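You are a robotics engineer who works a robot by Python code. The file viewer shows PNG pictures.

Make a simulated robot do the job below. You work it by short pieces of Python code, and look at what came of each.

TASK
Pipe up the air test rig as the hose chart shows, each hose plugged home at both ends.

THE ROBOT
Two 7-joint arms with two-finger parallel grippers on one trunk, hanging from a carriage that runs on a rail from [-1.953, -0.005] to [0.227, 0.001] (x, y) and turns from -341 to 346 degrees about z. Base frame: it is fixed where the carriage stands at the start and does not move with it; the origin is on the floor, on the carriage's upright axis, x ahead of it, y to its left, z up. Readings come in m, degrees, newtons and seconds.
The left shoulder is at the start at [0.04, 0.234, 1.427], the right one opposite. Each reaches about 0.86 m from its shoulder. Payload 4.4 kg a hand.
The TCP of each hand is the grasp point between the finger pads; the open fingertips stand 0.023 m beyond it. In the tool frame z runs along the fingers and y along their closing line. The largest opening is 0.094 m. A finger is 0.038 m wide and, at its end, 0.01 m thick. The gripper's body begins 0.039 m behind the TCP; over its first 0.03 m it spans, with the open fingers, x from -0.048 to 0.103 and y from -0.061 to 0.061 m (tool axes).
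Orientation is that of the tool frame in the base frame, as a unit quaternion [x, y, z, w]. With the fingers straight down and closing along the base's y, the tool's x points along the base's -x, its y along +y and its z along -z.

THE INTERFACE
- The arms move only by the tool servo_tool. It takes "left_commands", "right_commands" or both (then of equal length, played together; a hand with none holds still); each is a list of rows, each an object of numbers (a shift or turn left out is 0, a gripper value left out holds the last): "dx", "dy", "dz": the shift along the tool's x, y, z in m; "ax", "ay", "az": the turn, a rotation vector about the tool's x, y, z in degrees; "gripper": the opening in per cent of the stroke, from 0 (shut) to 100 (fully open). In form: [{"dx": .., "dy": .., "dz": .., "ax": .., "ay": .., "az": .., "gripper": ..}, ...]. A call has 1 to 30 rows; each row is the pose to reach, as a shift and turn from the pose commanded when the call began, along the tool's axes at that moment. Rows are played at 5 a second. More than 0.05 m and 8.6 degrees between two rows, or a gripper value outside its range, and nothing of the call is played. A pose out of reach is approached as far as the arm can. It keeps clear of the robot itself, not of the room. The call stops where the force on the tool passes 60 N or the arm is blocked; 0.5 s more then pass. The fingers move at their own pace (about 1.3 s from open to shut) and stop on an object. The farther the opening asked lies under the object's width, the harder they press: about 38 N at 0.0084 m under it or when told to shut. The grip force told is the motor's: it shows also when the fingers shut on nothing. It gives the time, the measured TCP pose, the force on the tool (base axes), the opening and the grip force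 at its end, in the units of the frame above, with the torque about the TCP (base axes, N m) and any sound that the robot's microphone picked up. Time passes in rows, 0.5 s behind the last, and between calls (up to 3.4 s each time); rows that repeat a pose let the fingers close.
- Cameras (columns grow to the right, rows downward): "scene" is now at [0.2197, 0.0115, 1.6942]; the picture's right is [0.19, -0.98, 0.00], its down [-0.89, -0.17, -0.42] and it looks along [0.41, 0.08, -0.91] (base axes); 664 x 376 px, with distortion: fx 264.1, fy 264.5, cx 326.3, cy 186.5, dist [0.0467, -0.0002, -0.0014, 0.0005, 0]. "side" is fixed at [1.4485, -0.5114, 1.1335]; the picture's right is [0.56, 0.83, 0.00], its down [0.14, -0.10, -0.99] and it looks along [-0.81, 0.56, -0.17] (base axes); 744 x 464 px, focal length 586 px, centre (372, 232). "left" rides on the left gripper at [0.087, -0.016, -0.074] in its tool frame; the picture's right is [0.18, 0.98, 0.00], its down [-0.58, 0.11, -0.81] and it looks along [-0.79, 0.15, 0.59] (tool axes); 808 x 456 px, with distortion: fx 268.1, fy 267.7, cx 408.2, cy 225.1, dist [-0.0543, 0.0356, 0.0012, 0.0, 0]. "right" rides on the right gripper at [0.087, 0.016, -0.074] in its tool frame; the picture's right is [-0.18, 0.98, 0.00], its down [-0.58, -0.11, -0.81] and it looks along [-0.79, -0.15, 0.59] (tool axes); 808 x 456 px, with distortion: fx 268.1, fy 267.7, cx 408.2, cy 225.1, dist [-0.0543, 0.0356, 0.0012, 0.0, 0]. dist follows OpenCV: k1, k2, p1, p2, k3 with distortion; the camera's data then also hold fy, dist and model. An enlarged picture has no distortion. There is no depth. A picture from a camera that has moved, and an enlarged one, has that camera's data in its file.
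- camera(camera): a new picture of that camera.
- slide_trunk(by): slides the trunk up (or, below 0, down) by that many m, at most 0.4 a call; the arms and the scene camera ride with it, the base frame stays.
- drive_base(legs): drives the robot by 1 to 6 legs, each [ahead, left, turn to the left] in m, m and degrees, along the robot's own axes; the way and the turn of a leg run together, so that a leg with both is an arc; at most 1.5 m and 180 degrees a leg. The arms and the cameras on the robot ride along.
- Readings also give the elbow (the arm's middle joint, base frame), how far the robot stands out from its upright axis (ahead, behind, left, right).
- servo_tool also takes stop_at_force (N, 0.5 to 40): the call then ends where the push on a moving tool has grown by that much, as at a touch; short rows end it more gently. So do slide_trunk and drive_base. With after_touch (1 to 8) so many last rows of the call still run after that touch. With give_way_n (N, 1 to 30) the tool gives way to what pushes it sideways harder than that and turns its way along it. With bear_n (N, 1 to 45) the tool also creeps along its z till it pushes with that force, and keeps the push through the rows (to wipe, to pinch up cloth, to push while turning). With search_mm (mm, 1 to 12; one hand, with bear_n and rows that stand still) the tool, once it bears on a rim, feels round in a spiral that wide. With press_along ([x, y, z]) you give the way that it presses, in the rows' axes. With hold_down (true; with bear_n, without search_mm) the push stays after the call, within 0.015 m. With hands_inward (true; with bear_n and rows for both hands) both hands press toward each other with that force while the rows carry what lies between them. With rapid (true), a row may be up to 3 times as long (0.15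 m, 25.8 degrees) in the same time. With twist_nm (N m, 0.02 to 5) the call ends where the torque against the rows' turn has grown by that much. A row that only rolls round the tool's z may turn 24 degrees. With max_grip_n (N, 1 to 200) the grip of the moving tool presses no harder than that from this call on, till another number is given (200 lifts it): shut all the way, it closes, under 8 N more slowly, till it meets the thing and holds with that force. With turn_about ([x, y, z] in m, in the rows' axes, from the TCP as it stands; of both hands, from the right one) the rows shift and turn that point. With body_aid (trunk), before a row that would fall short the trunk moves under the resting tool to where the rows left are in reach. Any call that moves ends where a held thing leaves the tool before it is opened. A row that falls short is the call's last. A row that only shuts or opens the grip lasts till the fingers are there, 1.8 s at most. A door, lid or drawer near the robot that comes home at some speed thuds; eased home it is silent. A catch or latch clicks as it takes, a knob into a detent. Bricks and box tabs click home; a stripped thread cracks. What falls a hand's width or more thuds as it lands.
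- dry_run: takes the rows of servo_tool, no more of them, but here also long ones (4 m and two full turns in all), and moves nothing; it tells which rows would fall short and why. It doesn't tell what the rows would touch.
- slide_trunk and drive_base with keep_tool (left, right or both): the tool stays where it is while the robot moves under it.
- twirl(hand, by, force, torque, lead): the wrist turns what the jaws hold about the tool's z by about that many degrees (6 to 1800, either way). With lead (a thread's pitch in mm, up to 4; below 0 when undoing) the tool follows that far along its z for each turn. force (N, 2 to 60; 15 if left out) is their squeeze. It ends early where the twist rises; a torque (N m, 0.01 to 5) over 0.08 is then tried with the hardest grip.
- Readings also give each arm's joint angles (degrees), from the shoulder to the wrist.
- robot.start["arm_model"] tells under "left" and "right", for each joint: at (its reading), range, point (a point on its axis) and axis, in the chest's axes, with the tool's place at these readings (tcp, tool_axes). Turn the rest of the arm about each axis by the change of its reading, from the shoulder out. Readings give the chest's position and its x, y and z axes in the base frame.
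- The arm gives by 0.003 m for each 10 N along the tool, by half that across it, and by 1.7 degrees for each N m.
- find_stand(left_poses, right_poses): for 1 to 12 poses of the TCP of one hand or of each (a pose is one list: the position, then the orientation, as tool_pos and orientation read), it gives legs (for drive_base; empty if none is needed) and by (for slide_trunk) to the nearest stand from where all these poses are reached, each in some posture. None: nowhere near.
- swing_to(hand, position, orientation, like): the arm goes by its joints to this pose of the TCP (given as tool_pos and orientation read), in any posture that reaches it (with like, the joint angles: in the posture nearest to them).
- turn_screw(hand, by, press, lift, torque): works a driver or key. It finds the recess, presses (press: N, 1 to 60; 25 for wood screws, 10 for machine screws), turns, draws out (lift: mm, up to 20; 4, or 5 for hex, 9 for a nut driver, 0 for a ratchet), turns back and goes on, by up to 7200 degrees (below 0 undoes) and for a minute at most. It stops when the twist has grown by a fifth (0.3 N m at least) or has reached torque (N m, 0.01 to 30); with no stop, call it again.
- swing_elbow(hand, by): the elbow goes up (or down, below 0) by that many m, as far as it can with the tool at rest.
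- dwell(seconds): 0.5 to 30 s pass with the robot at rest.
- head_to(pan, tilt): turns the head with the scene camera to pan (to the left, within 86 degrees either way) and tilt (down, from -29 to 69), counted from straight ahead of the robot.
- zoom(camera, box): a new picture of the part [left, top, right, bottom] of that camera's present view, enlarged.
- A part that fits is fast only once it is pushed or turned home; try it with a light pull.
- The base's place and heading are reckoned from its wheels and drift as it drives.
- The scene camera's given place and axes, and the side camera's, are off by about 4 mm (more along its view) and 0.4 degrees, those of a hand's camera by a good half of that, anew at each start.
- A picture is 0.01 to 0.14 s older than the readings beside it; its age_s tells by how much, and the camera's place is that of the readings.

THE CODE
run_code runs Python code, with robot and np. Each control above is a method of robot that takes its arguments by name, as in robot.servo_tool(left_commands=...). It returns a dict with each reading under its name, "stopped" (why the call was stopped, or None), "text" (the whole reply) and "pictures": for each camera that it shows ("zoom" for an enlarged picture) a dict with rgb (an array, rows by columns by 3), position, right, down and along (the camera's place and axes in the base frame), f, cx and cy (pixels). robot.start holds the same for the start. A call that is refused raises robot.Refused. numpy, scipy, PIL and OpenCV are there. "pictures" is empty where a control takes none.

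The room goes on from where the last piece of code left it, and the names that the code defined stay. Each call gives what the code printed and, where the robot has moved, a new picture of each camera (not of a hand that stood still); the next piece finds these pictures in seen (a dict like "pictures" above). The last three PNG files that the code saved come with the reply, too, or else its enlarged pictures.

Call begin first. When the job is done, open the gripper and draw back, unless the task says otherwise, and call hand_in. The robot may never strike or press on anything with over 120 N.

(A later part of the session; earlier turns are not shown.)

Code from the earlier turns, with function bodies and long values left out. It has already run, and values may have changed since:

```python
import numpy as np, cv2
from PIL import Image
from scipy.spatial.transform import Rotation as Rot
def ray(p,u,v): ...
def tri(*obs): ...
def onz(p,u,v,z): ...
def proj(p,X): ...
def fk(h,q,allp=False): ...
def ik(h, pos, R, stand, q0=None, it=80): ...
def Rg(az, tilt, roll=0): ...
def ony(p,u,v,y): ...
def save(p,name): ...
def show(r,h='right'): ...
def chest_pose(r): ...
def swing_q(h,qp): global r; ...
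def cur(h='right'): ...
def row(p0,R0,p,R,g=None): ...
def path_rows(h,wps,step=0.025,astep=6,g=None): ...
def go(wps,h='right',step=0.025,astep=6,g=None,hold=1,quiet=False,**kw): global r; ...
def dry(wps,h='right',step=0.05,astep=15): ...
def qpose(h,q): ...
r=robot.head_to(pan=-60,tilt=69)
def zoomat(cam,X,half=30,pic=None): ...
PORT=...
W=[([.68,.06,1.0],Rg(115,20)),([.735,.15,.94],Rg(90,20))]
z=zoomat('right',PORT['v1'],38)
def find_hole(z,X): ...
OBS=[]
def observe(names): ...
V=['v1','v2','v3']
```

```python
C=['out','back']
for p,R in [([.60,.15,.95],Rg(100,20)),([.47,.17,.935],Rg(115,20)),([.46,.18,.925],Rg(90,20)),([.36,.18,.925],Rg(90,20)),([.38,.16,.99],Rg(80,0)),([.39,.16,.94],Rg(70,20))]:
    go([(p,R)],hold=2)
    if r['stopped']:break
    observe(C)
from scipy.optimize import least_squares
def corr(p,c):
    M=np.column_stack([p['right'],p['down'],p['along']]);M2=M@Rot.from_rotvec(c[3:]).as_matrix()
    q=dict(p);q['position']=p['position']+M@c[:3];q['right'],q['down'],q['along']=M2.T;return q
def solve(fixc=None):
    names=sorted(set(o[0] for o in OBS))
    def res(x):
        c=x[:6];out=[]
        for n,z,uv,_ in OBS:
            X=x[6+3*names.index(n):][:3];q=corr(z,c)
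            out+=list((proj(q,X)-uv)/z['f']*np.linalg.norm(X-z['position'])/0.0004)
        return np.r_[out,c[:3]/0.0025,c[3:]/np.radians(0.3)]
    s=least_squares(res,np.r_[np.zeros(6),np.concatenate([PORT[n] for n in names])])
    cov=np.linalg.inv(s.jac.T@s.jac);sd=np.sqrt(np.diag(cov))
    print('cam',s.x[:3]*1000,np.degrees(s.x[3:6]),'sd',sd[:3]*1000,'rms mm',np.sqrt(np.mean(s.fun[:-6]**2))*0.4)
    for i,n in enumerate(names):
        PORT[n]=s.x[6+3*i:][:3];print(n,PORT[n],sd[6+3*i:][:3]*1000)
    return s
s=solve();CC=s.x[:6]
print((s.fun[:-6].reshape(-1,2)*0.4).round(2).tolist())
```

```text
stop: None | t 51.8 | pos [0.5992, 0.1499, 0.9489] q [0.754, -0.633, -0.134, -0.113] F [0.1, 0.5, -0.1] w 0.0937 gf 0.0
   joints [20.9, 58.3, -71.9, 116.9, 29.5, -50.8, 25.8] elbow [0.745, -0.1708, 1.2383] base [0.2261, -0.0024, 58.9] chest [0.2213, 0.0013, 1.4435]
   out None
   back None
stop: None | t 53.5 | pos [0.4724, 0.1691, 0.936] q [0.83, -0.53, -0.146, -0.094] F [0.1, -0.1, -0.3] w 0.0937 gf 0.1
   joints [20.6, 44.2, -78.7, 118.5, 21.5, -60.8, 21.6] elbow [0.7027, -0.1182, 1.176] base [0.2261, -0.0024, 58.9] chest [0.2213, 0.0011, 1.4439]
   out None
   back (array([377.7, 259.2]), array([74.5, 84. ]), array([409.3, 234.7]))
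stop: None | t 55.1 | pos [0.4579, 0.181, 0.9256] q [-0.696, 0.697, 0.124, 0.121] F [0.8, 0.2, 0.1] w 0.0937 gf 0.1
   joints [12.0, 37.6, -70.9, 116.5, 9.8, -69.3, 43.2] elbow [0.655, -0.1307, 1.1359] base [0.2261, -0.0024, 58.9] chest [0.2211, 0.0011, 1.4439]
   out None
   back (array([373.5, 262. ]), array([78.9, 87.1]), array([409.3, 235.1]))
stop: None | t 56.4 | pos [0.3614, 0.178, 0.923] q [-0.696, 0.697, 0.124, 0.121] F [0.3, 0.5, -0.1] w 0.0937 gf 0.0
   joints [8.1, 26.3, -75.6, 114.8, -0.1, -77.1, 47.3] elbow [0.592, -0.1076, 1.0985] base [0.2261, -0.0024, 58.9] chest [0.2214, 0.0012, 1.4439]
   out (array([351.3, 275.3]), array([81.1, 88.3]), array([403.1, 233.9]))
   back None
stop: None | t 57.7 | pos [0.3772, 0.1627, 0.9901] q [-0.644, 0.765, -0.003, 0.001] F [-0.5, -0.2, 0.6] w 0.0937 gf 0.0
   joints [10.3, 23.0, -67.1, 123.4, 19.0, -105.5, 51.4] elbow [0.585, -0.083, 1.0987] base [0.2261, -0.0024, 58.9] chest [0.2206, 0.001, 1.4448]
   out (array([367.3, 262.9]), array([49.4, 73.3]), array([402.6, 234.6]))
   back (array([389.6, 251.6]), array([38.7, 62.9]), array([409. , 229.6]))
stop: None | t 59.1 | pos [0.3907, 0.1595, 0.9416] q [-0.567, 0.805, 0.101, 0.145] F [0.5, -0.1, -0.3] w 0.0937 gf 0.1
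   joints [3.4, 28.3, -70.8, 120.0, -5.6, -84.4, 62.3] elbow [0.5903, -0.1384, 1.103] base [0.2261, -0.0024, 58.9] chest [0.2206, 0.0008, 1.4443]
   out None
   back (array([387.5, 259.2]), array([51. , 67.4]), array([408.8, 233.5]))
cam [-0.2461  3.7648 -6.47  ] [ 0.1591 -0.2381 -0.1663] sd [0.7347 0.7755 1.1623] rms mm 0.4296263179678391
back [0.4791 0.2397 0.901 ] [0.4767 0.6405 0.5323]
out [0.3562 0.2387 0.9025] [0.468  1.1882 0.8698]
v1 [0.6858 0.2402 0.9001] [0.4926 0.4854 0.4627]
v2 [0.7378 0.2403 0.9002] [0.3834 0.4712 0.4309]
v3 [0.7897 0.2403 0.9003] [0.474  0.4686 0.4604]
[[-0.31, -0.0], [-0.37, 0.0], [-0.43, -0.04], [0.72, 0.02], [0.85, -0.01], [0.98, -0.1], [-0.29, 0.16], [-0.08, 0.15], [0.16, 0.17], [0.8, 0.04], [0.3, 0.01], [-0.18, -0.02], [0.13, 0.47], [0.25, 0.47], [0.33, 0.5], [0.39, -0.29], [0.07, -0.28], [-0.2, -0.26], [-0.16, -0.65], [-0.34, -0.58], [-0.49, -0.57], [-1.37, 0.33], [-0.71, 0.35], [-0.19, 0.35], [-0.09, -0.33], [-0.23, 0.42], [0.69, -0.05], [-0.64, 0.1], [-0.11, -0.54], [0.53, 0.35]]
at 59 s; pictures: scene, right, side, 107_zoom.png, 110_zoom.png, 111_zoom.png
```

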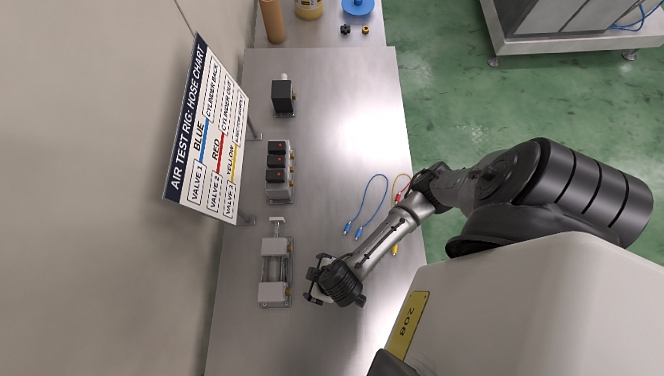

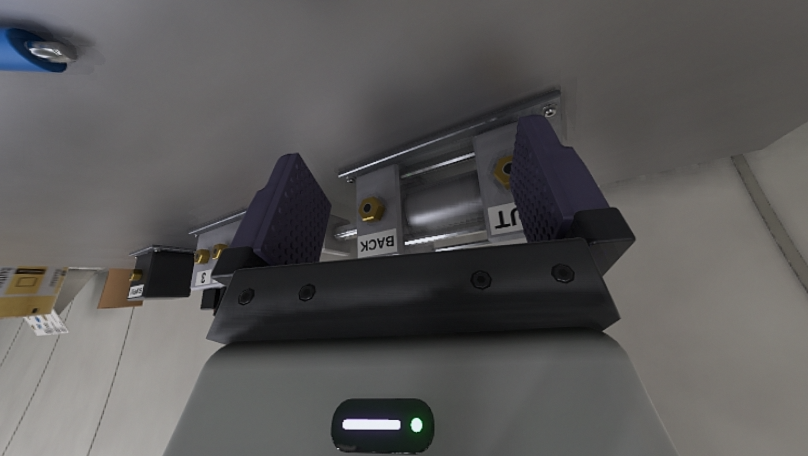

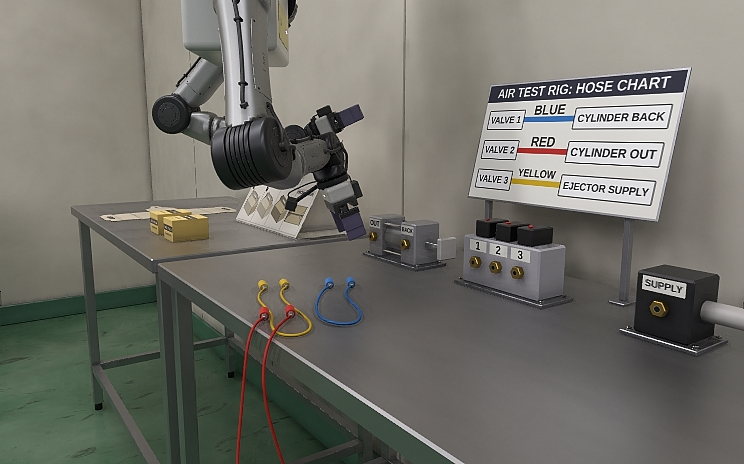

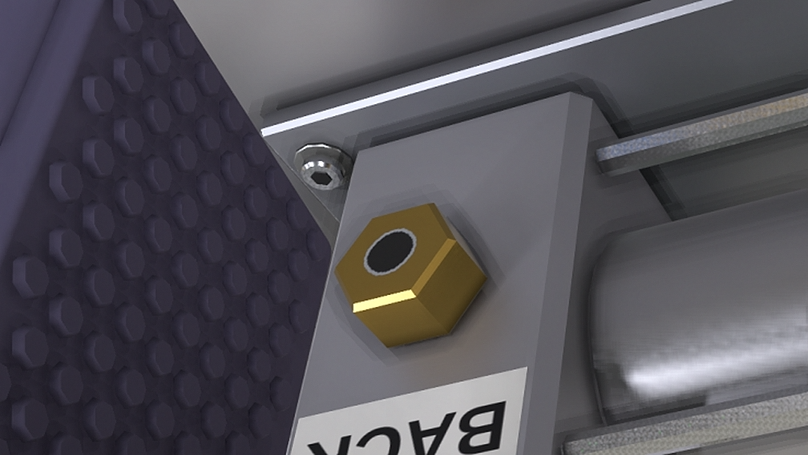

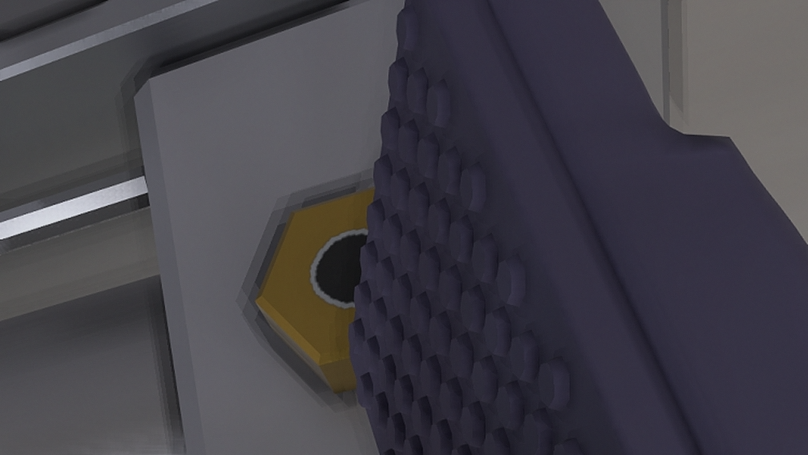

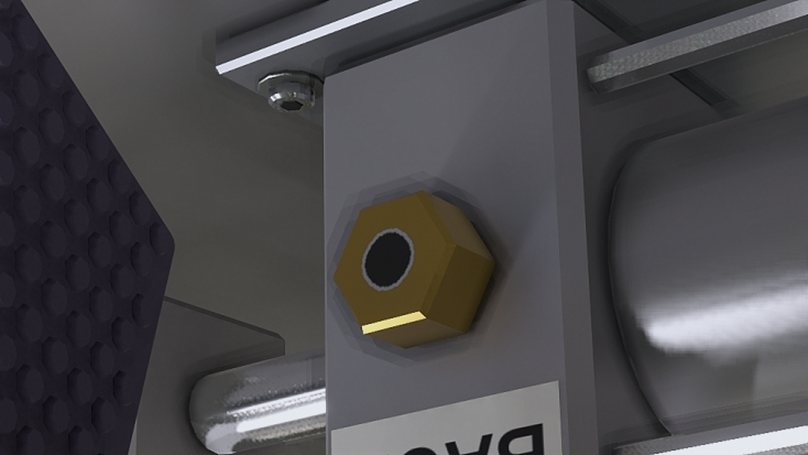

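```python
def corr(p,c):
    M=np.column_stack([p['right'],p['down'],p['along']]);M2=M@Rot.from_rotvec(c[3:6]).as_matrix()
    q=dict(p);q['position']=p['position']+M@c[:3];q['right'],q['down'],q['along']=M2.T
    if len(c)>6:
        q['f']=p['f']*(1+c[6])
        if 'fy' in p:q['fy']=p['fy']*(1+c[6])
    return q
def solve(sf=0.02,st=0.004,sr=0.4):
    names=sorted(set(o[0] for o in OBS))
    def res(x):
        c=x[:7];out=[]
        for n,z,uv,_ in OBS:
            X=x[7+3*names.index(n):][:3];q=corr(z,c)
            out+=list((proj(q,X)-uv)/z['f']*np.linalg.norm(X-z['position'])/0.0004)
        return np.r_[out,c[:3]/st,c[3:6]/np.radians(sr),c[6]/sf]
    s=least_squares(res,np.r_[np.zeros(7),np.concatenate([PORT[n] for n in names])])
    cov=np.linalg.inv(s.jac.T@s.jac);sd=np.sqrt(np.diag(cov))
    print('cam',s.x[:3]*1000,np.degrees(s.x[3:6]),s.x[6],'sd',sd[:3]*1000,sd[6],'rms mm',np.sqrt(np.mean(s.fun[:-7]**2))*0.4)
    for i,n in enumerate(names):
        PORT[n]=s.x[7+3*i:][:3];print(n,PORT[n],sd[7+3*i:][:3]*1000)
    return s
s=solve(1e-5);s=solve(0.03,0.01,2);s=solve();CC=s.x[:7]
print((s.fun[:-7].reshape(-1,2)*0.4).round(2).tolist())
for n,z,uv,ax in OBS[:6]:print(n,max(ax)/z['f']*((PORT[n]-corr(z,CC)['position'])@z['along']))
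W=[([.45,.12,.97],Rg(110,15)),([.545,.061,.94],Rg(154,10))]
dry(W);go(W,g=60,hold=3)
zA=zoomat('right',np.array([.54,.045,.855]),70);save(zA,'a.png')
```

```text
cam [-0.051   4.1799 -7.4418] [ 0.2193 -0.2935 -0.2071] -1.4385675042865586e-08 sd [0.8162 0.8593 1.2619] 9.999997490602829e-06 rms mm 0.42220752992567184
back [0.4793 0.2395 0.9012] [0.487  0.6682 0.5462]
out [0.3561 0.2384 0.9028] [0.476  1.2126 0.8876]
v1 [0.6855 0.2402 0.9001] [0.5156 0.4998 0.4814]
v2 [0.7378 0.2403 0.9002] [0.3885 0.4749 0.4389]
v3 [0.7899 0.2403 0.9003] [0.4889 0.4726 0.4769]
cam [ 0.4591  4.4879 -4.9819] [ 0.2596 -0.4341 -0.2908] -0.014944705394532678 sd [0.9473 1.0034 3.5169] 0.01575704563450327 rms mm 0.41686939740676093
back [0.4793 0.2391 0.9016] [0.4964 0.7816 0.5803]
out [0.356  0.238  0.9031] [0.4813 1.2598 0.9105]
v1 [0.6855 0.24   0.9002] [0.5426 0.5547 0.5302]
v2 [0.7378 0.2402 0.9003] [0.3941 0.4815 0.4479]
v3 [0.7901 0.2401 0.9005] [0.5006 0.4903 0.5098]
cam [ 0.0849  3.9769 -3.8302] [ 0.1542 -0.3425 -0.2   ] -0.01894649489307517 sd [0.8103 0.8585 2.5119] 0.01140159199081194 rms mm 0.41898716155589394
back [0.4793 0.2392 0.9014] [0.4885 0.7068 0.5584]
out [0.3561 0.2383 0.9029] [0.477  1.2111 0.8875]
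v1 [0.6856 0.24   0.9003] [0.5169 0.5151 0.4886]
v2 [0.7378 0.2402 0.9002] [0.3889 0.4764 0.4397]
v3 [0.79   0.2402 0.9004] [0.4916 0.4795 0.4784]
[[-0.35, -0.01], [-0.36, -0.04], [-0.37, -0.09], [0.8, -0.09], [0.84, -0.12], [0.9, -0.2], [-0.25, 0.19], [-0.02, 0.12], [0.15, 0.08], [0.64, 0.06], [0.23, 0.09], [-0.18, -0.01], [0.11, 0.37], [0.21, 0.44], [0.31, 0.52], [0.33, -0.26], [0.02, -0.22], [-0.24, -0.16], [-0.06, -0.57], [-0.25, -0.51], [-0.41, -0.5], [-1.32, 0.34], [-0.7, 0.33], [-0.19, 0.37], [-0.02, -0.32], [-0.45, 0.44], [0.78, -0.06], [-0.73, 0.11], [0.13, -0.65], [0.45, 0.46]]
v1 0.010572377573594437
v2 0.01024520516372684
v3 0.010180615343589043
v1 0.010632052323188241
v2 0.010170039071297753
v3 0.010165416882677362
every row is in reach
stop: None | t 62.7 | pos [0.5457, 0.059, 0.9386] q [0.97, -0.226, -0.085, -0.018] F [0.1, -0.8, 0.1] w 0.056 gf 0.1
   joints [28.0, 61.0, -90.3, 122.7, 35.2, -55.8, -21.2] elbow [0.7607, -0.1643, 1.2602] base [0.2261, -0.0024, 58.9] chest [0.2207, 0.0009, 1.4443]
at 63 s; pictures: scene, right, side, a.png
```

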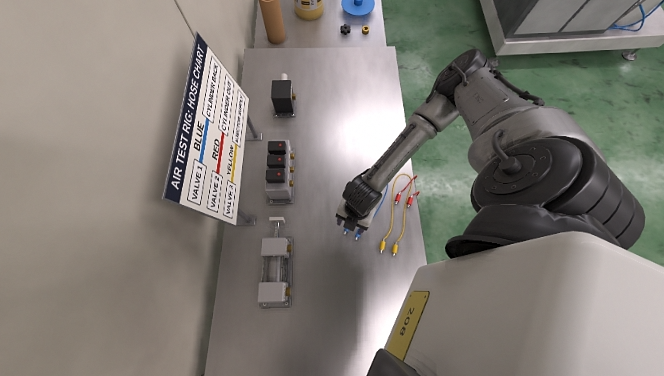

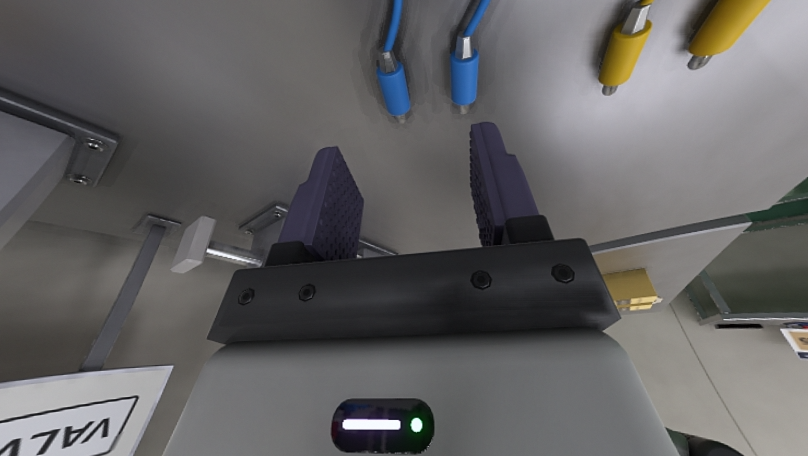

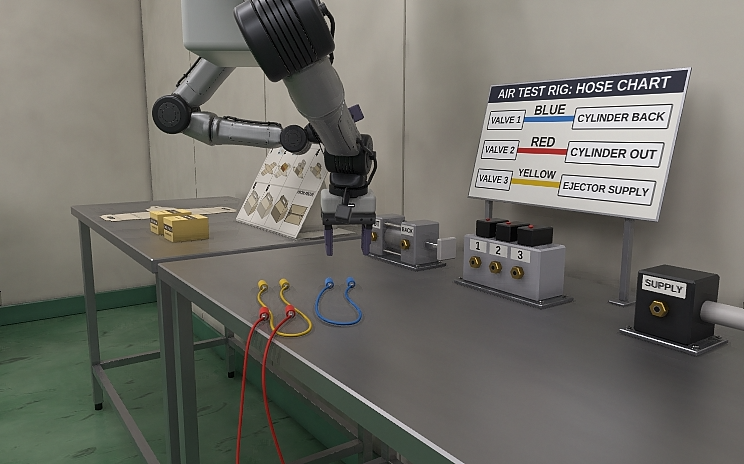

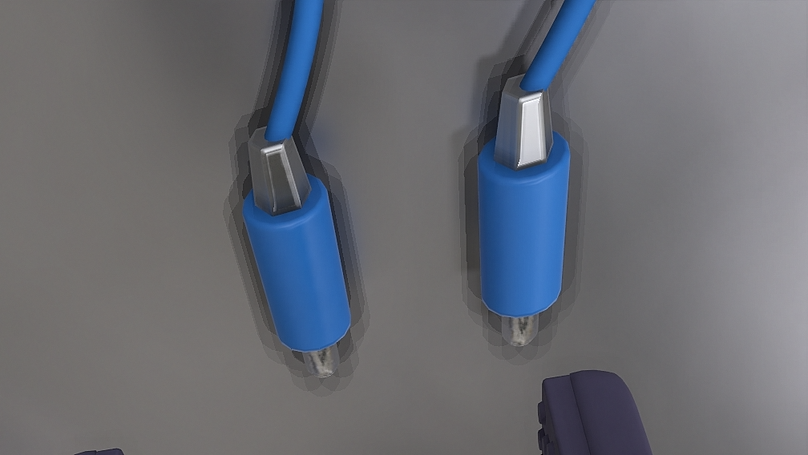

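```python
def cmask(im,col):
    hsv=cv2.cvtColor(np.asarray(im).astype(np.uint8),cv2.COLOR_RGB2HSV).astype(int);H,S_,V_=hsv[...,0],hsv[...,1],hsv[...,2]
    if col=='blue':m=(H>97)&(H<116)&(S_>115)&(V_>45)
    elif col=='red':m=((H<7)|(H>172))&(S_>115)&(V_>45)
    else:m=(H>17)&(H<32)&(S_>130)&(V_>60)
    return m.astype(np.uint8)
def hull_at(z,X,col):
    q=corr(z,CC);u=proj(q,X);k=max(3,int(z['f']*0.0065/np.linalg.norm(X-q['position'])))
    m=cmask(z['rgb'],col);m=cv2.morphologyEx(m,cv2.MORPH_CLOSE,np.ones((3,3)))
    mo=cv2.morphologyEx(m,cv2.MORPH_OPEN,cv2.getStructuringElement(cv2.MORPH_ELLIPSE,(k,k)))
    n,lab,st,cen=cv2.connectedComponentsWithStats(mo)
    i=1+np.argmin(np.linalg.norm(cen[1:]-u,axis=1))
    mm=cv2.dilate((lab==i).astype(np.uint8),cv2.getStructuringElement(cv2.MORPH_ELLIPSE,(k//2*2//2|1,k//2*2//2|1)))&m
    pts=np.argwhere(mm)[:,::-1].astype(np.float32)
    return cv2.convexHull(pts)[:,0]
def projN(p,X):
    rr=X-p['position'];c=np.c_[rr@p['right'],rr@p['down'],rr@p['along']]
    return np.c_[p['cx']+p['f']*c[:,0]/c[:,2],p['cy']+p['f']*c[:,1]/c[:,2]]
def dirv(az,pit=0):
    a,b=np.radians(az),np.radians(pit);return np.array([np.cos(a)*np.cos(b),np.sin(a)*np.cos(b),np.sin(b)])
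def cylpts(c,d,R,L,ch=0.0008):
    e1=np.cross(d,[0,0,1.]);e1/=np.linalg.norm(e1);e2=np.cross(d,e1);t=np.linspace(0,2*np.pi,48,endpoint=False)
    ring=np.outer(np.cos(t),e1)+np.outer(np.sin(t),e2)
    return np.vstack([c+d*s+ring*rr for s,rr in [(L/2,R-ch),(L/2-ch,R),(-L/2+ch,R),(-L/2,R-ch)]])
DIRS=np.c_[np.cos(np.linspace(0,2*np.pi,48,endpoint=False)),np.sin(np.linspace(0,2*np.pi,48,endpoint=False))]
def fitplug(zs,X0,az0,col,free=False,z0=None,name='fit.png'):
    hs=[hull_at(z,np.array(X0),col) for z in zs];qs=[corr(z,CC) for z in zs]
    def res(x):
        R,L=(x[5],x[6]) if free else (PR,PL);out=[]
        pts=cylpts(x[:3],dirv(x[3],x[4]),R,L)
        for h,q in zip(hs,qs):
            out+=list(((projN(q,pts)@DIRS.T).max(0)-(h@DIRS.T).max(0)-0.5)/q['f']*np.linalg.norm(x[:3]-q['position'])/0.0003)
        out.append(x[4]/(0.2 if z0 is not None else 5))
        if z0 is not None:out.append((x[2]-z0)/0.00005)
        return np.array(out)
    x0=np.r_[X0,az0,0,0.009,0.028] if free else np.r_[X0,az0,0]
    s=least_squares(res,x0,loss='soft_l1',x_scale=[.001]*3+[1,1]+([.001,.001] if free else []))
    x=s.x;print(col,x,'rms mm',round(np.sqrt(np.mean(s.fun**2))*0.3,2))
    ims=[]
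    for z,h,q in zip(zs,hs,qs):
        im=np.ascontiguousarray(np.asarray(z['rgb']).astype(np.uint8));R,L=(x[5],x[6]) if free else (PR,PL)
        cv2.polylines(im,[cv2.convexHull(projN(q,cylpts(x[:3],dirv(x[3],x[4]),R,L)).astype(np.float32)).round().astype(np.int32)],True,(0,255,0),1)
        for s_ in np.arange(0,0.0301,0.005):
            u=projN(q,(x[:3]+dirv(x[3],x[4])*s_)[None])[0];cv2.circle(im,(int(round(u[0])),int(round(u[1]))),2,(255,0,255),-1)
        ims.append(im)
    w=max(i.shape[1] for i in ims)
    Image.fromarray(np.vstack([np.pad(i,((0,0),(0,w-i.shape[1]),(0,0))) for i in ims])).save(name)
    return x
go([([.555,.085,.95],Rg(110,0)),([.56,.085,.94],Rg(75,0))],hold=2)
zB=zoomat('right',np.array([.54,.045,.855]),70)
go([([.53,.085,.97],Rg(120,-12)),([.50,.075,.96],Rg(160,-15))],hold=2)
zC=zoomat('right',np.array([.54,.045,.855]),70)
xa=fitplug([zA,zB,zC],[.545,.061,.857],154,'blue',True,name='a.png')
xb=fitplug([zA,zB,zC],[.526,.026,.857],154,'blue',True,name='b.png')
```

```text
stop: None | t 66.0 | pos [0.5616, 0.0856, 0.9399] q [-0.608, 0.794, 0.001, 0.0] F [0.2, -0.8, -0.3] w 0.056 gf 0.1
   joints [16.5, 54.8, -71.5, 121.1, 32.8, -73.9, 51.6] elbow [0.7278, -0.1687, 1.219] base [0.2261, -0.0024, 58.9] chest [0.2207, 0.0009, 1.4444]
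stop: None | t 69.5 | pos [0.4982, 0.0744, 0.9597] q [0.977, -0.17, 0.127, 0.022] F [0.5, 0.6, 0.4] w 0.056 gf 0.0
   joints [34.0, 44.3, -99.6, 126.6, 25.3, -94.4, -9.1] elbow [0.7275, -0.0763, 1.2018] base [0.2261, -0.0024, 58.9] chest [0.2207, 0.0009, 1.445]
blue [  0.5476   0.0642   0.8576 150.2746 -14.9428   0.0082   0.027 ] rms mm 2.16
blue [  0.5389   0.0323   0.9121 144.5851  -0.2878   0.004    0.0212] rms mm 14.42
at 70 s; pictures: scene, right, side, a.png, b.png
```

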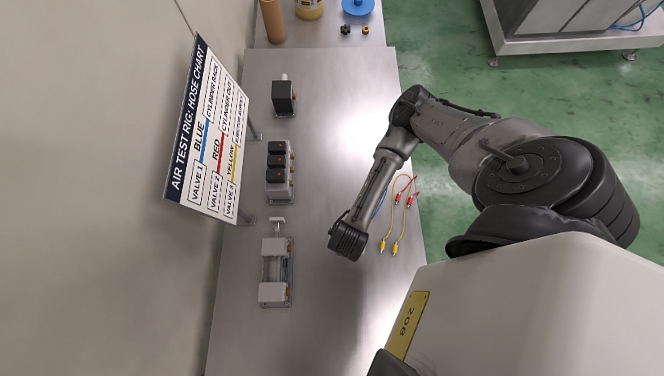

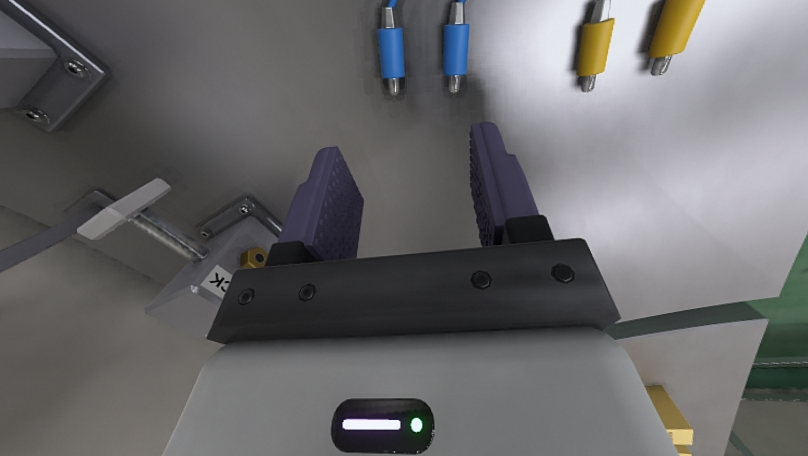

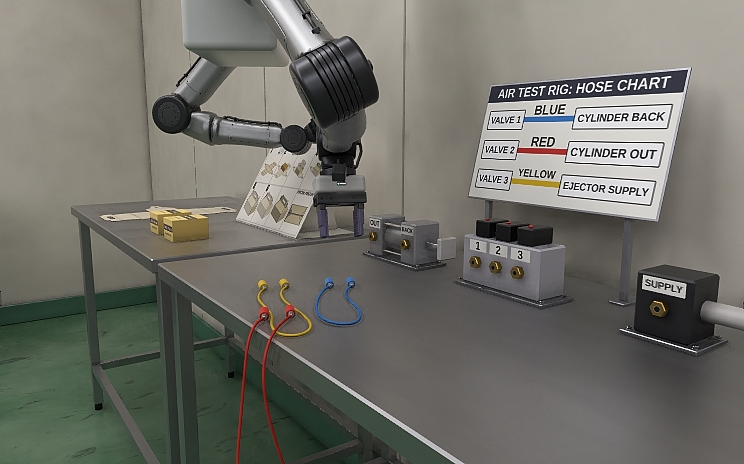

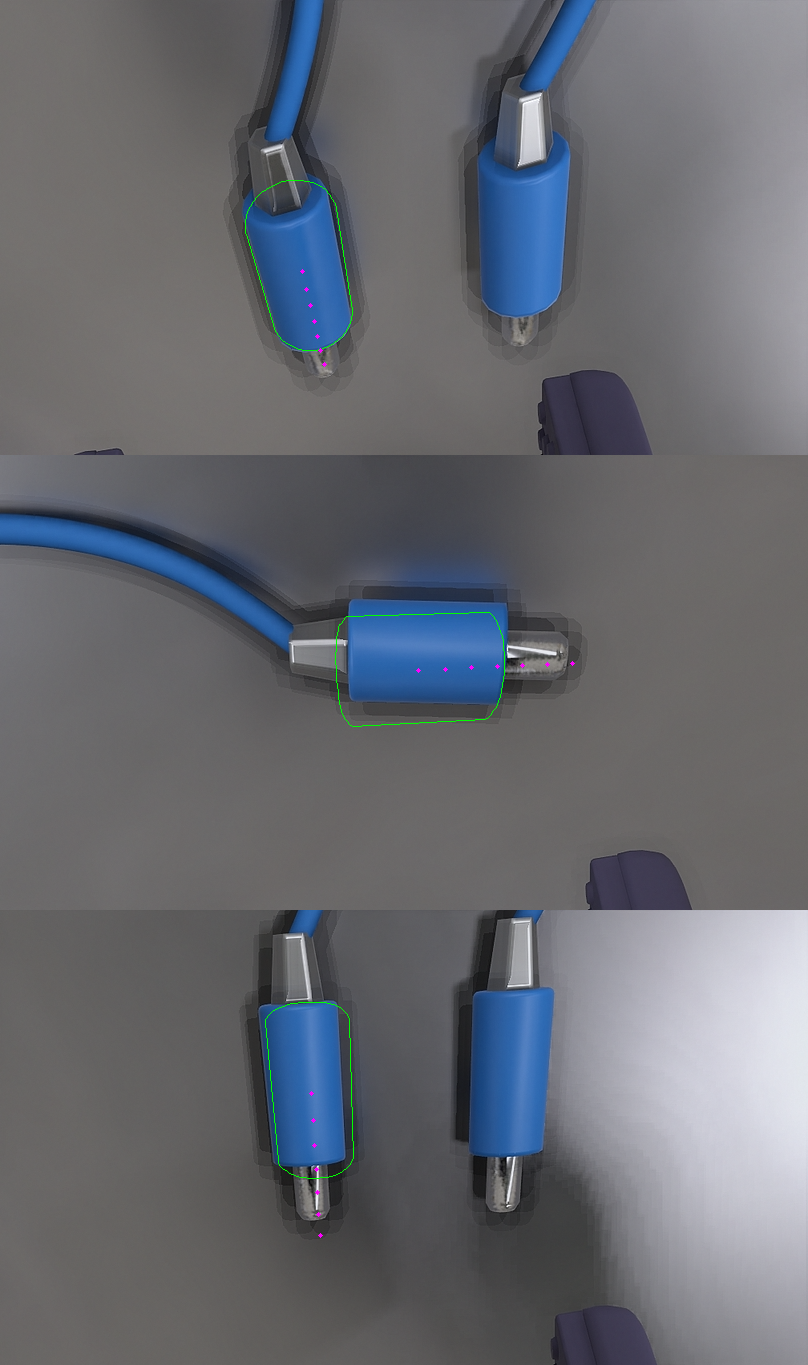

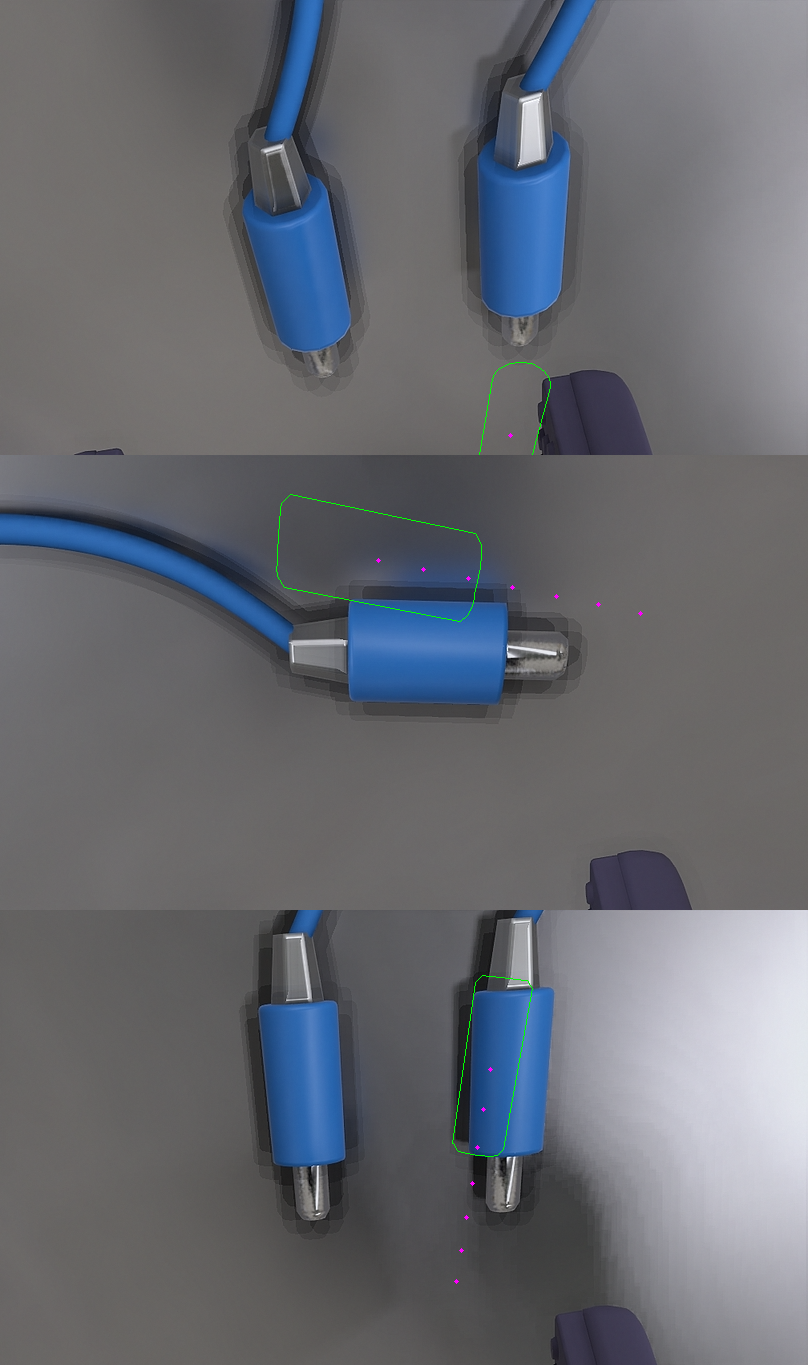

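```python
for z in (zA,zB,zC):print({k:v for k,v in z.items() if k not in('rgb','tool')})
PL_OBS=[('bA',z,hull_at(z,np.array([.545,.061,.857]),'blue')) for z in (zA,zB,zC)]+[('bB',z,hull_at(z,np.array([.526,.026,.857]),'blue')) for z in (zA,zC)]
def joint(sf=0.02,st=0.004,sr=0.4):
    names=sorted(set(o[0] for o in OBS));n0=7+3*len(names)
    def res(x):
        c=x[:7];out=[]
        for n,z,uv,_ in OBS:
            X=x[7+3*names.index(n):][:3];q=corr(z,c)
            out+=list((proj(q,X)-uv)/z['f']*np.linalg.norm(X-z['position'])/0.0004)
        R,L,zz=x[n0:n0+3]
        for n,z,h in PL_OBS:
            y=x[n0+3:][:3] if n=='bA' else x[n0+6:][:3];q=corr(z,c)
            pts=cylpts(np.r_[y[:2],zz],dirv(y[2]),R,L)
            out+=list(((projN(q,pts)@DIRS.T).max(0)-(h@DIRS.T).max(0)-0.5)/q['f']*0.15/0.0016)
        return np.r_[out,c[:3]/st,c[3:6]/np.radians(sr),c[6]/sf]
    x0=np.r_[np.zeros(7),np.concatenate([PORT[n] for n in names]),.008,.028,.857,.545,.061,154,.526,.026,154]
    s=least_squares(res,x0,x_scale='jac')
    k=2*len(OBS)
    print('cam',s.x[:3]*1000,np.degrees(s.x[3:6]),s.x[6],'rms',np.sqrt(np.mean(s.fun[:k]**2))*0.4,[round(float(np.sqrt(np.mean(a**2))*1.6),2) for a in s.fun[k:-7].reshape(len(PL_OBS),-1)])
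    print(s.x[7:n0].reshape(-1,3),s.x[n0:]);return s
s1=joint(1e-5);s2=joint();s3=joint(0.05,0.02,3)
ims=[]
for n,z,h in PL_OBS[:3]:
    im=np.ascontiguousarray(np.asarray(z['rgb']).astype(np.uint8));cv2.polylines(im,[h.astype(np.int32)],True,(0,255,0),1);ims.append(im)
Image.fromarray(np.vstack(ims)).save('a.png')
```

```text
{'position': array([0.6276, 0.    , 0.9958]), 'right': array([-0.5963, -0.8019,  0.038 ]), 'down': array([-0.3363,  0.2925,  0.8951]), 'along': array([-0.729 ,  0.5209, -0.4441]), 'f': 841.7, 'cx': 343.7, 'cy': 699.1, 'age_s': 0.033}
{'position': array([0.5238, 0.0051, 1.0134]), 'right': array([-0.9011,  0.4336,  0.0039]), 'down': array([0.2601, 0.5334, 0.8049]), 'along': array([ 0.3469,  0.7263, -0.5935]), 'f': 840.4, 'cx': 391.9, 'cy': 723.9, 'age_s': 0.042}
{'position': array([0.5555, 0.0366, 1.0546]), 'right': array([-0.5009, -0.8642, -0.0466]), 'down': array([-0.6867,  0.3641,  0.6293]), 'along': array([-0.5269,  0.3472, -0.7758]), 'f': 841.0, 'cx': 356.7, 'cy': 724.5, 'age_s': 0.051}
cam [ 0.4488  4.6375 -1.3571] [ 0.3027 -0.3106  0.0806] -2.6103110759037686e-08 rms 0.524866728307734 [0.76, 0.66, 0.64, 0.89, 0.46]
[[0.478  0.2404 0.9015]
 [0.3567 0.2402 0.9029]
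 [0.6869 0.2405 0.9015]
 [0.7376 0.2406 0.9014]
 [0.7883 0.2406 0.9012]] [  0.0075   0.0257   0.8606   0.5457   0.0644 152.5611   0.5275   0.0292
 153.328 ]
cam [0.5464 4.222  3.6254] [ 0.1755 -0.3789  0.0532] -0.03076265122384751 rms 0.49191712572193796 [0.8, 0.62, 0.62, 0.94, 0.48]
[[0.4782 0.2397 0.9018]
 [0.3566 0.2398 0.903 ]
 [0.6868 0.2402 0.9015]
 [0.7376 0.2405 0.9013]
 [0.7886 0.2403 0.9012]] [  0.0074   0.0254   0.861    0.5458   0.0645 152.5561   0.5276   0.0294
 153.6486]
cam [0.9264 4.3096 6.7038] [ 0.1876 -0.5304  0.0163] -0.04897221902730067 rms 0.48010845527825385 [0.82, 0.6, 0.61, 0.97, 0.49]
[[0.4784 0.2391 0.902 ]
 [0.3566 0.2394 0.9032]
 [0.6869 0.24   0.9016]
 [0.7377 0.2404 0.9012]
 [0.7888 0.2401 0.9012]] [  0.0073   0.0252   0.8614   0.5459   0.0646 152.4884   0.5276   0.0296
 153.767 ]
at 70 s; pictures: a.png
```

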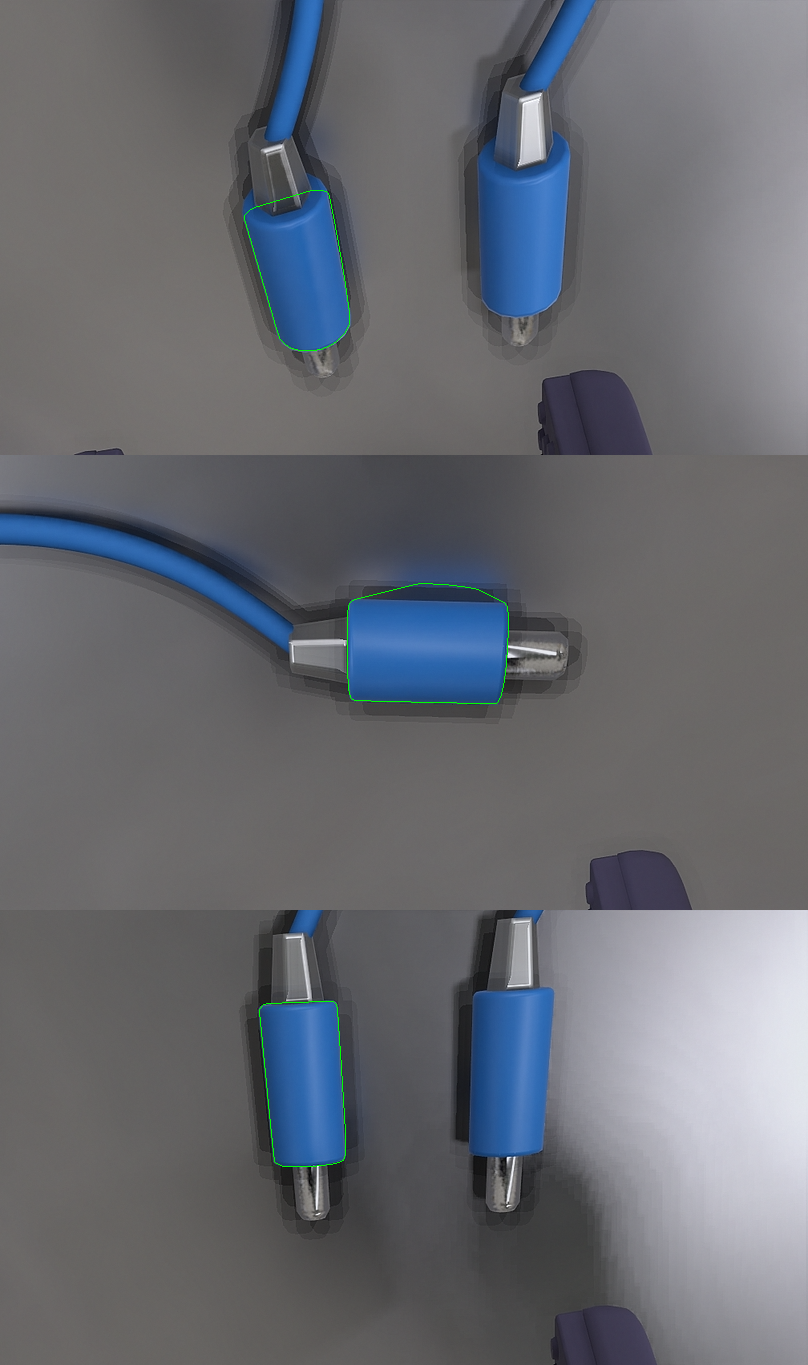

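```python
hsv=cv2.cvtColor(np.asarray(zB['rgb']).astype(np.uint8),cv2.COLOR_RGB2HSV);print(hsv[125:255:6,430].tolist())
def cmask(im,col):
    hsv=cv2.cvtColor(np.asarray(im).astype(np.uint8),cv2.COLOR_RGB2HSV).astype(int);H,S_,V_=hsv[...,0],hsv[...,1],hsv[...,2]
    if col=='blue':m=(H>97)&(H<116)&(S_>125)&(V_>45)&((S_>165)|(V_>130))
    elif col=='red':m=((H<7)|(H>172))&(S_>125)&(V_>45)&((S_>165)|(V_>140))
    else:m=(H>17)&(H<32)&(S_>130)&(V_>60)&((S_>180)|(V_>150))
    return m.astype(np.uint8)
def hull_at(z,X,col):
    q=corr(z,CC);u=proj(q,X);k=max(3,int(z['f']*0.0065/np.linalg.norm(X-q['position'])))
    m=cmask(z['rgb'],col);m=cv2.morphologyEx(m,cv2.MORPH_OPEN,np.ones((3,3)));m=cv2.morphologyEx(m,cv2.MORPH_CLOSE,np.ones((3,3)))
    mo=cv2.morphologyEx(m,cv2.MORPH_OPEN,cv2.getStructuringElement(cv2.MORPH_ELLIPSE,(k,k)))
    n,lab,st,cen=cv2.connectedComponentsWithStats(mo)
    i=1+np.argmin(np.linalg.norm(cen[1:]-u,axis=1))
    near=cv2.dilate((lab==i).astype(np.uint8),cv2.getStructuringElement(cv2.MORPH_ELLIPSE,(2*k+1,2*k+1)))&m
    n2,l2=cv2.connectedComponents(near);j=np.bincount(l2[lab==i]).argmax()
    pts=np.argwhere(l2==j)[:,::-1].astype(np.float32)
    return cv2.convexHull(pts)[:,0]
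PL_OBS=[('bA',z,hull_at(z,np.array([.545,.061,.857]),'blue')) for z in (zA,zB,zC)]+[('bB',z,hull_at(z,np.array([.526,.026,.857]),'blue')) for z in (zA,zC)]
s1=joint(1e-5);s2=joint()
ims=[]
for n,z,h in PL_OBS[:3]:
    im=np.ascontiguousarray(np.asarray(z['rgb']).astype(np.uint8));cv2.polylines(im,[h.astype(np.int32)],True,(0,255,0),1)
    x=s1.x;q=corr(z,x[:7]);R_,L_,zz=x[22:25];y=x[25:28]
    cv2.polylines(im,[cv2.convexHull(projN(q,cylpts(np.r_[y[:2],zz],dirv(y[2]),R_,L_)).astype(np.float32)).round().astype(np.int32)],True,(255,0,0),1)
    for s_ in np.arange(0,0.0301,0.005):
        u=projN(q,(np.r_[y[:2],zz]+dirv(y[2])*s_)[None])[0];cv2.circle(im,(int(round(u[0])),int(round(u[1]))),2,(255,0,255),-1)
    ims.append(im)
Image.fromarray(np.vstack(ims)).save('a.png')
```

```text
[[109, 132, 118], [110, 132, 106], [109, 115, 69], [109, 129, 71], [107, 183, 148], [107, 194, 164], [106, 200, 170], [106, 191, 176], [107, 181, 179], [107, 165, 186], [107, 155, 186], [108, 145, 190], [107, 158, 184], [107, 176, 177], [107, 190, 172], [106, 194, 166], [106, 190, 161], [107, 184, 155], [107, 186, 144], [107, 187, 132], [108, 160, 115], [0, 0, 66]]
cam [ 0.184   4.6426 -2.1877] [ 0.3177 -0.2706  0.0154] -2.832487933791019e-08 rms 0.4993223494989641 [0.3, 0.38, 0.47, 0.33, 0.19]
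[[0.4782 0.2403 0.9014]
 [0.3567 0.2398 0.9029]
 [0.6868 0.2404 0.9013]
 [0.7377 0.2405 0.9012]
 [0.7886 0.2405 0.9011]] [  0.0074   0.0267   0.8583   0.5461   0.0648 152.9807   0.5276   0.0287
 152.8376]
cam [0.2986 4.1941 3.4088] [ 0.1808 -0.3466 -0.0151] -0.034164912452720464 rms 0.4690057653391628 [0.31, 0.32, 0.42, 0.32, 0.18]
[[0.4785 0.2395 0.9017]
 [0.3565 0.2394 0.903 ]
 [0.6867 0.24   0.9013]
 [0.7377 0.2404 0.9011]
 [0.7889 0.2403 0.901 ]] [  0.0074   0.0264   0.8588   0.5463   0.0649 152.9705   0.5277   0.0289
 153.1912]
at 70 s; pictures: a.png
```

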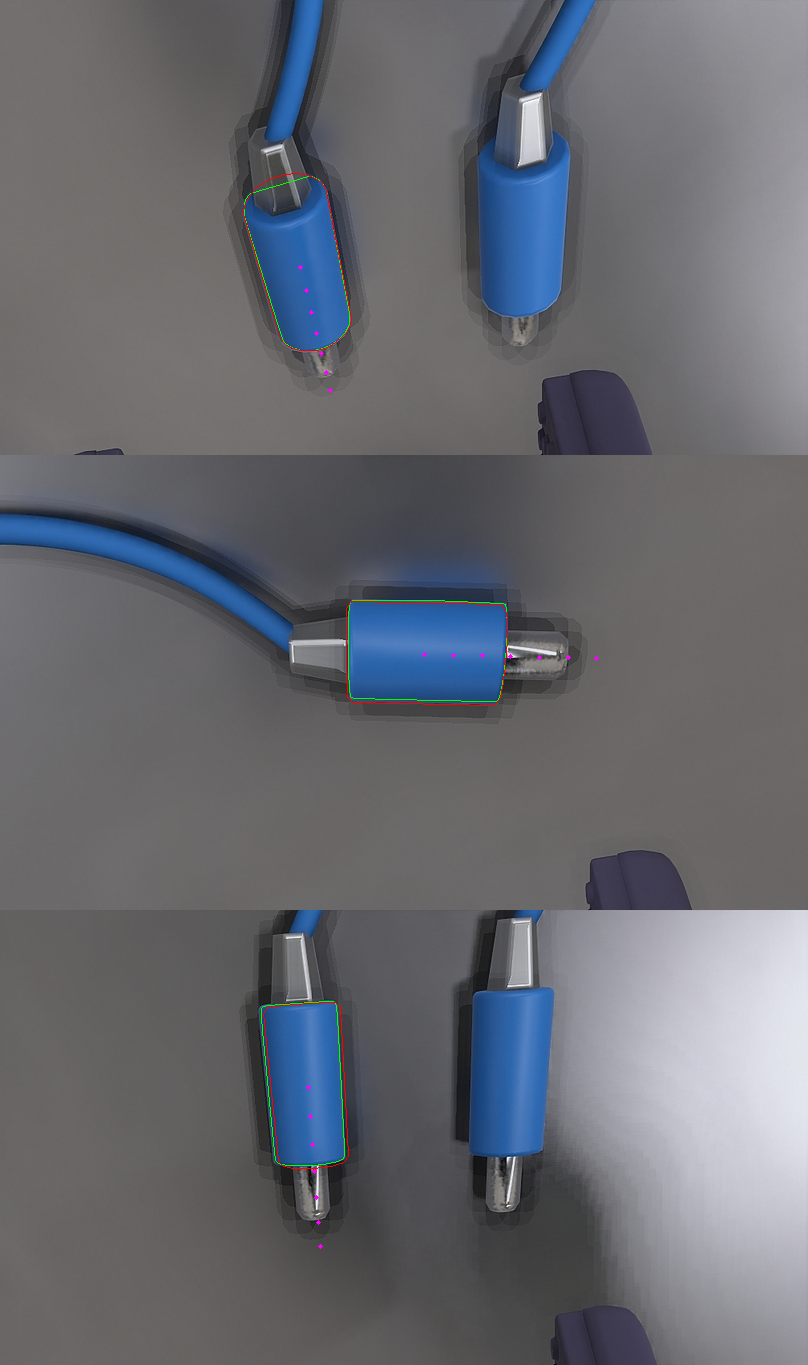

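```python
CC=s1.x[:7].copy();PR,PL=0.0075,0.027
for i,n in enumerate(sorted(set(o[0] for o in OBS))):PORT[n]=s1.x[7+3*i:][:3].copy()
ZP=0.8583
go([([.58,.11,.97],Rg(110,0)),([.66,.12,.95],Rg(51.3,0))],hold=2,g=30)
p,R=cur()
zs=zoomat('side',p+[0,0,.03],60)
im=np.ascontiguousarray(np.asarray(zs['rgb']).astype(np.uint8))
for x in np.arange(-.06,.121,.02):
    for zz in np.arange(-.08,.041,.02):
        u=proj(zs,p+R@[x,0,zz]);cv2.circle(im,(int(round(u[0])),int(round(u[1]))),2 if (abs(x)+abs(zz))>1e-6 else 4,(0,255,0),-1)
Image.fromarray(im).save('a.png')
go([([.70,.16,1.02],Rg(70,-5))],hold=2)
z7=zoomat('right',np.array([.74,.26,.95]),90);save(z7,'b.png')
go([([.78,.16,1.02],Rg(120,-5))],hold=2)
z8=zoomat('right',np.array([.74,.26,.95]),90);save(z8,'c.png')
```

```text
stop: None | t 73.8 | pos [0.6592, 0.1203, 0.9511] q [-0.43, 0.903, -0.003, -0.002] F [0.7, -0.8, -0.1] w 0.0279 gf 0.1
   joints [22.5, 58.5, -65.8, 111.3, 46.0, -70.0, 61.2] elbow [0.7529, -0.1645, 1.2479] base [0.2261, -0.0024, 58.9] chest [0.2213, 0.001, 1.4435]
stop: None | t 75.3 | pos [0.7026, 0.1583, 1.0207] q [-0.574, 0.818, -0.022, -0.034] F [-0.5, 0.6, -0.4] w 0.0279 gf 0.1
   joints [35.7, 60.1, -66.5, 110.5, 60.3, -79.5, 37.0] elbow [0.7784, -0.1332, 1.2798] base [0.2261, -0.0024, 58.9] chest [0.221, 0.001, 1.4419]
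stop: None | t 77.7 | pos [0.778, 0.1625, 1.0195] q [0.865, -0.5, 0.039, 0.023] F [0.6, -0.8, 0.1] w 0.0279 gf 0.1
   joints [41.9, 62.0, -70.7, 101.0, 61.8, -75.8, -21.1] elbow [0.785, -0.1265, 1.3001] base [0.2261, -0.0024, 58.9] chest [0.2208, 0.0009, 1.4419]
at 78 s; pictures: scene, right, side, a.png, b.png, c.png
```

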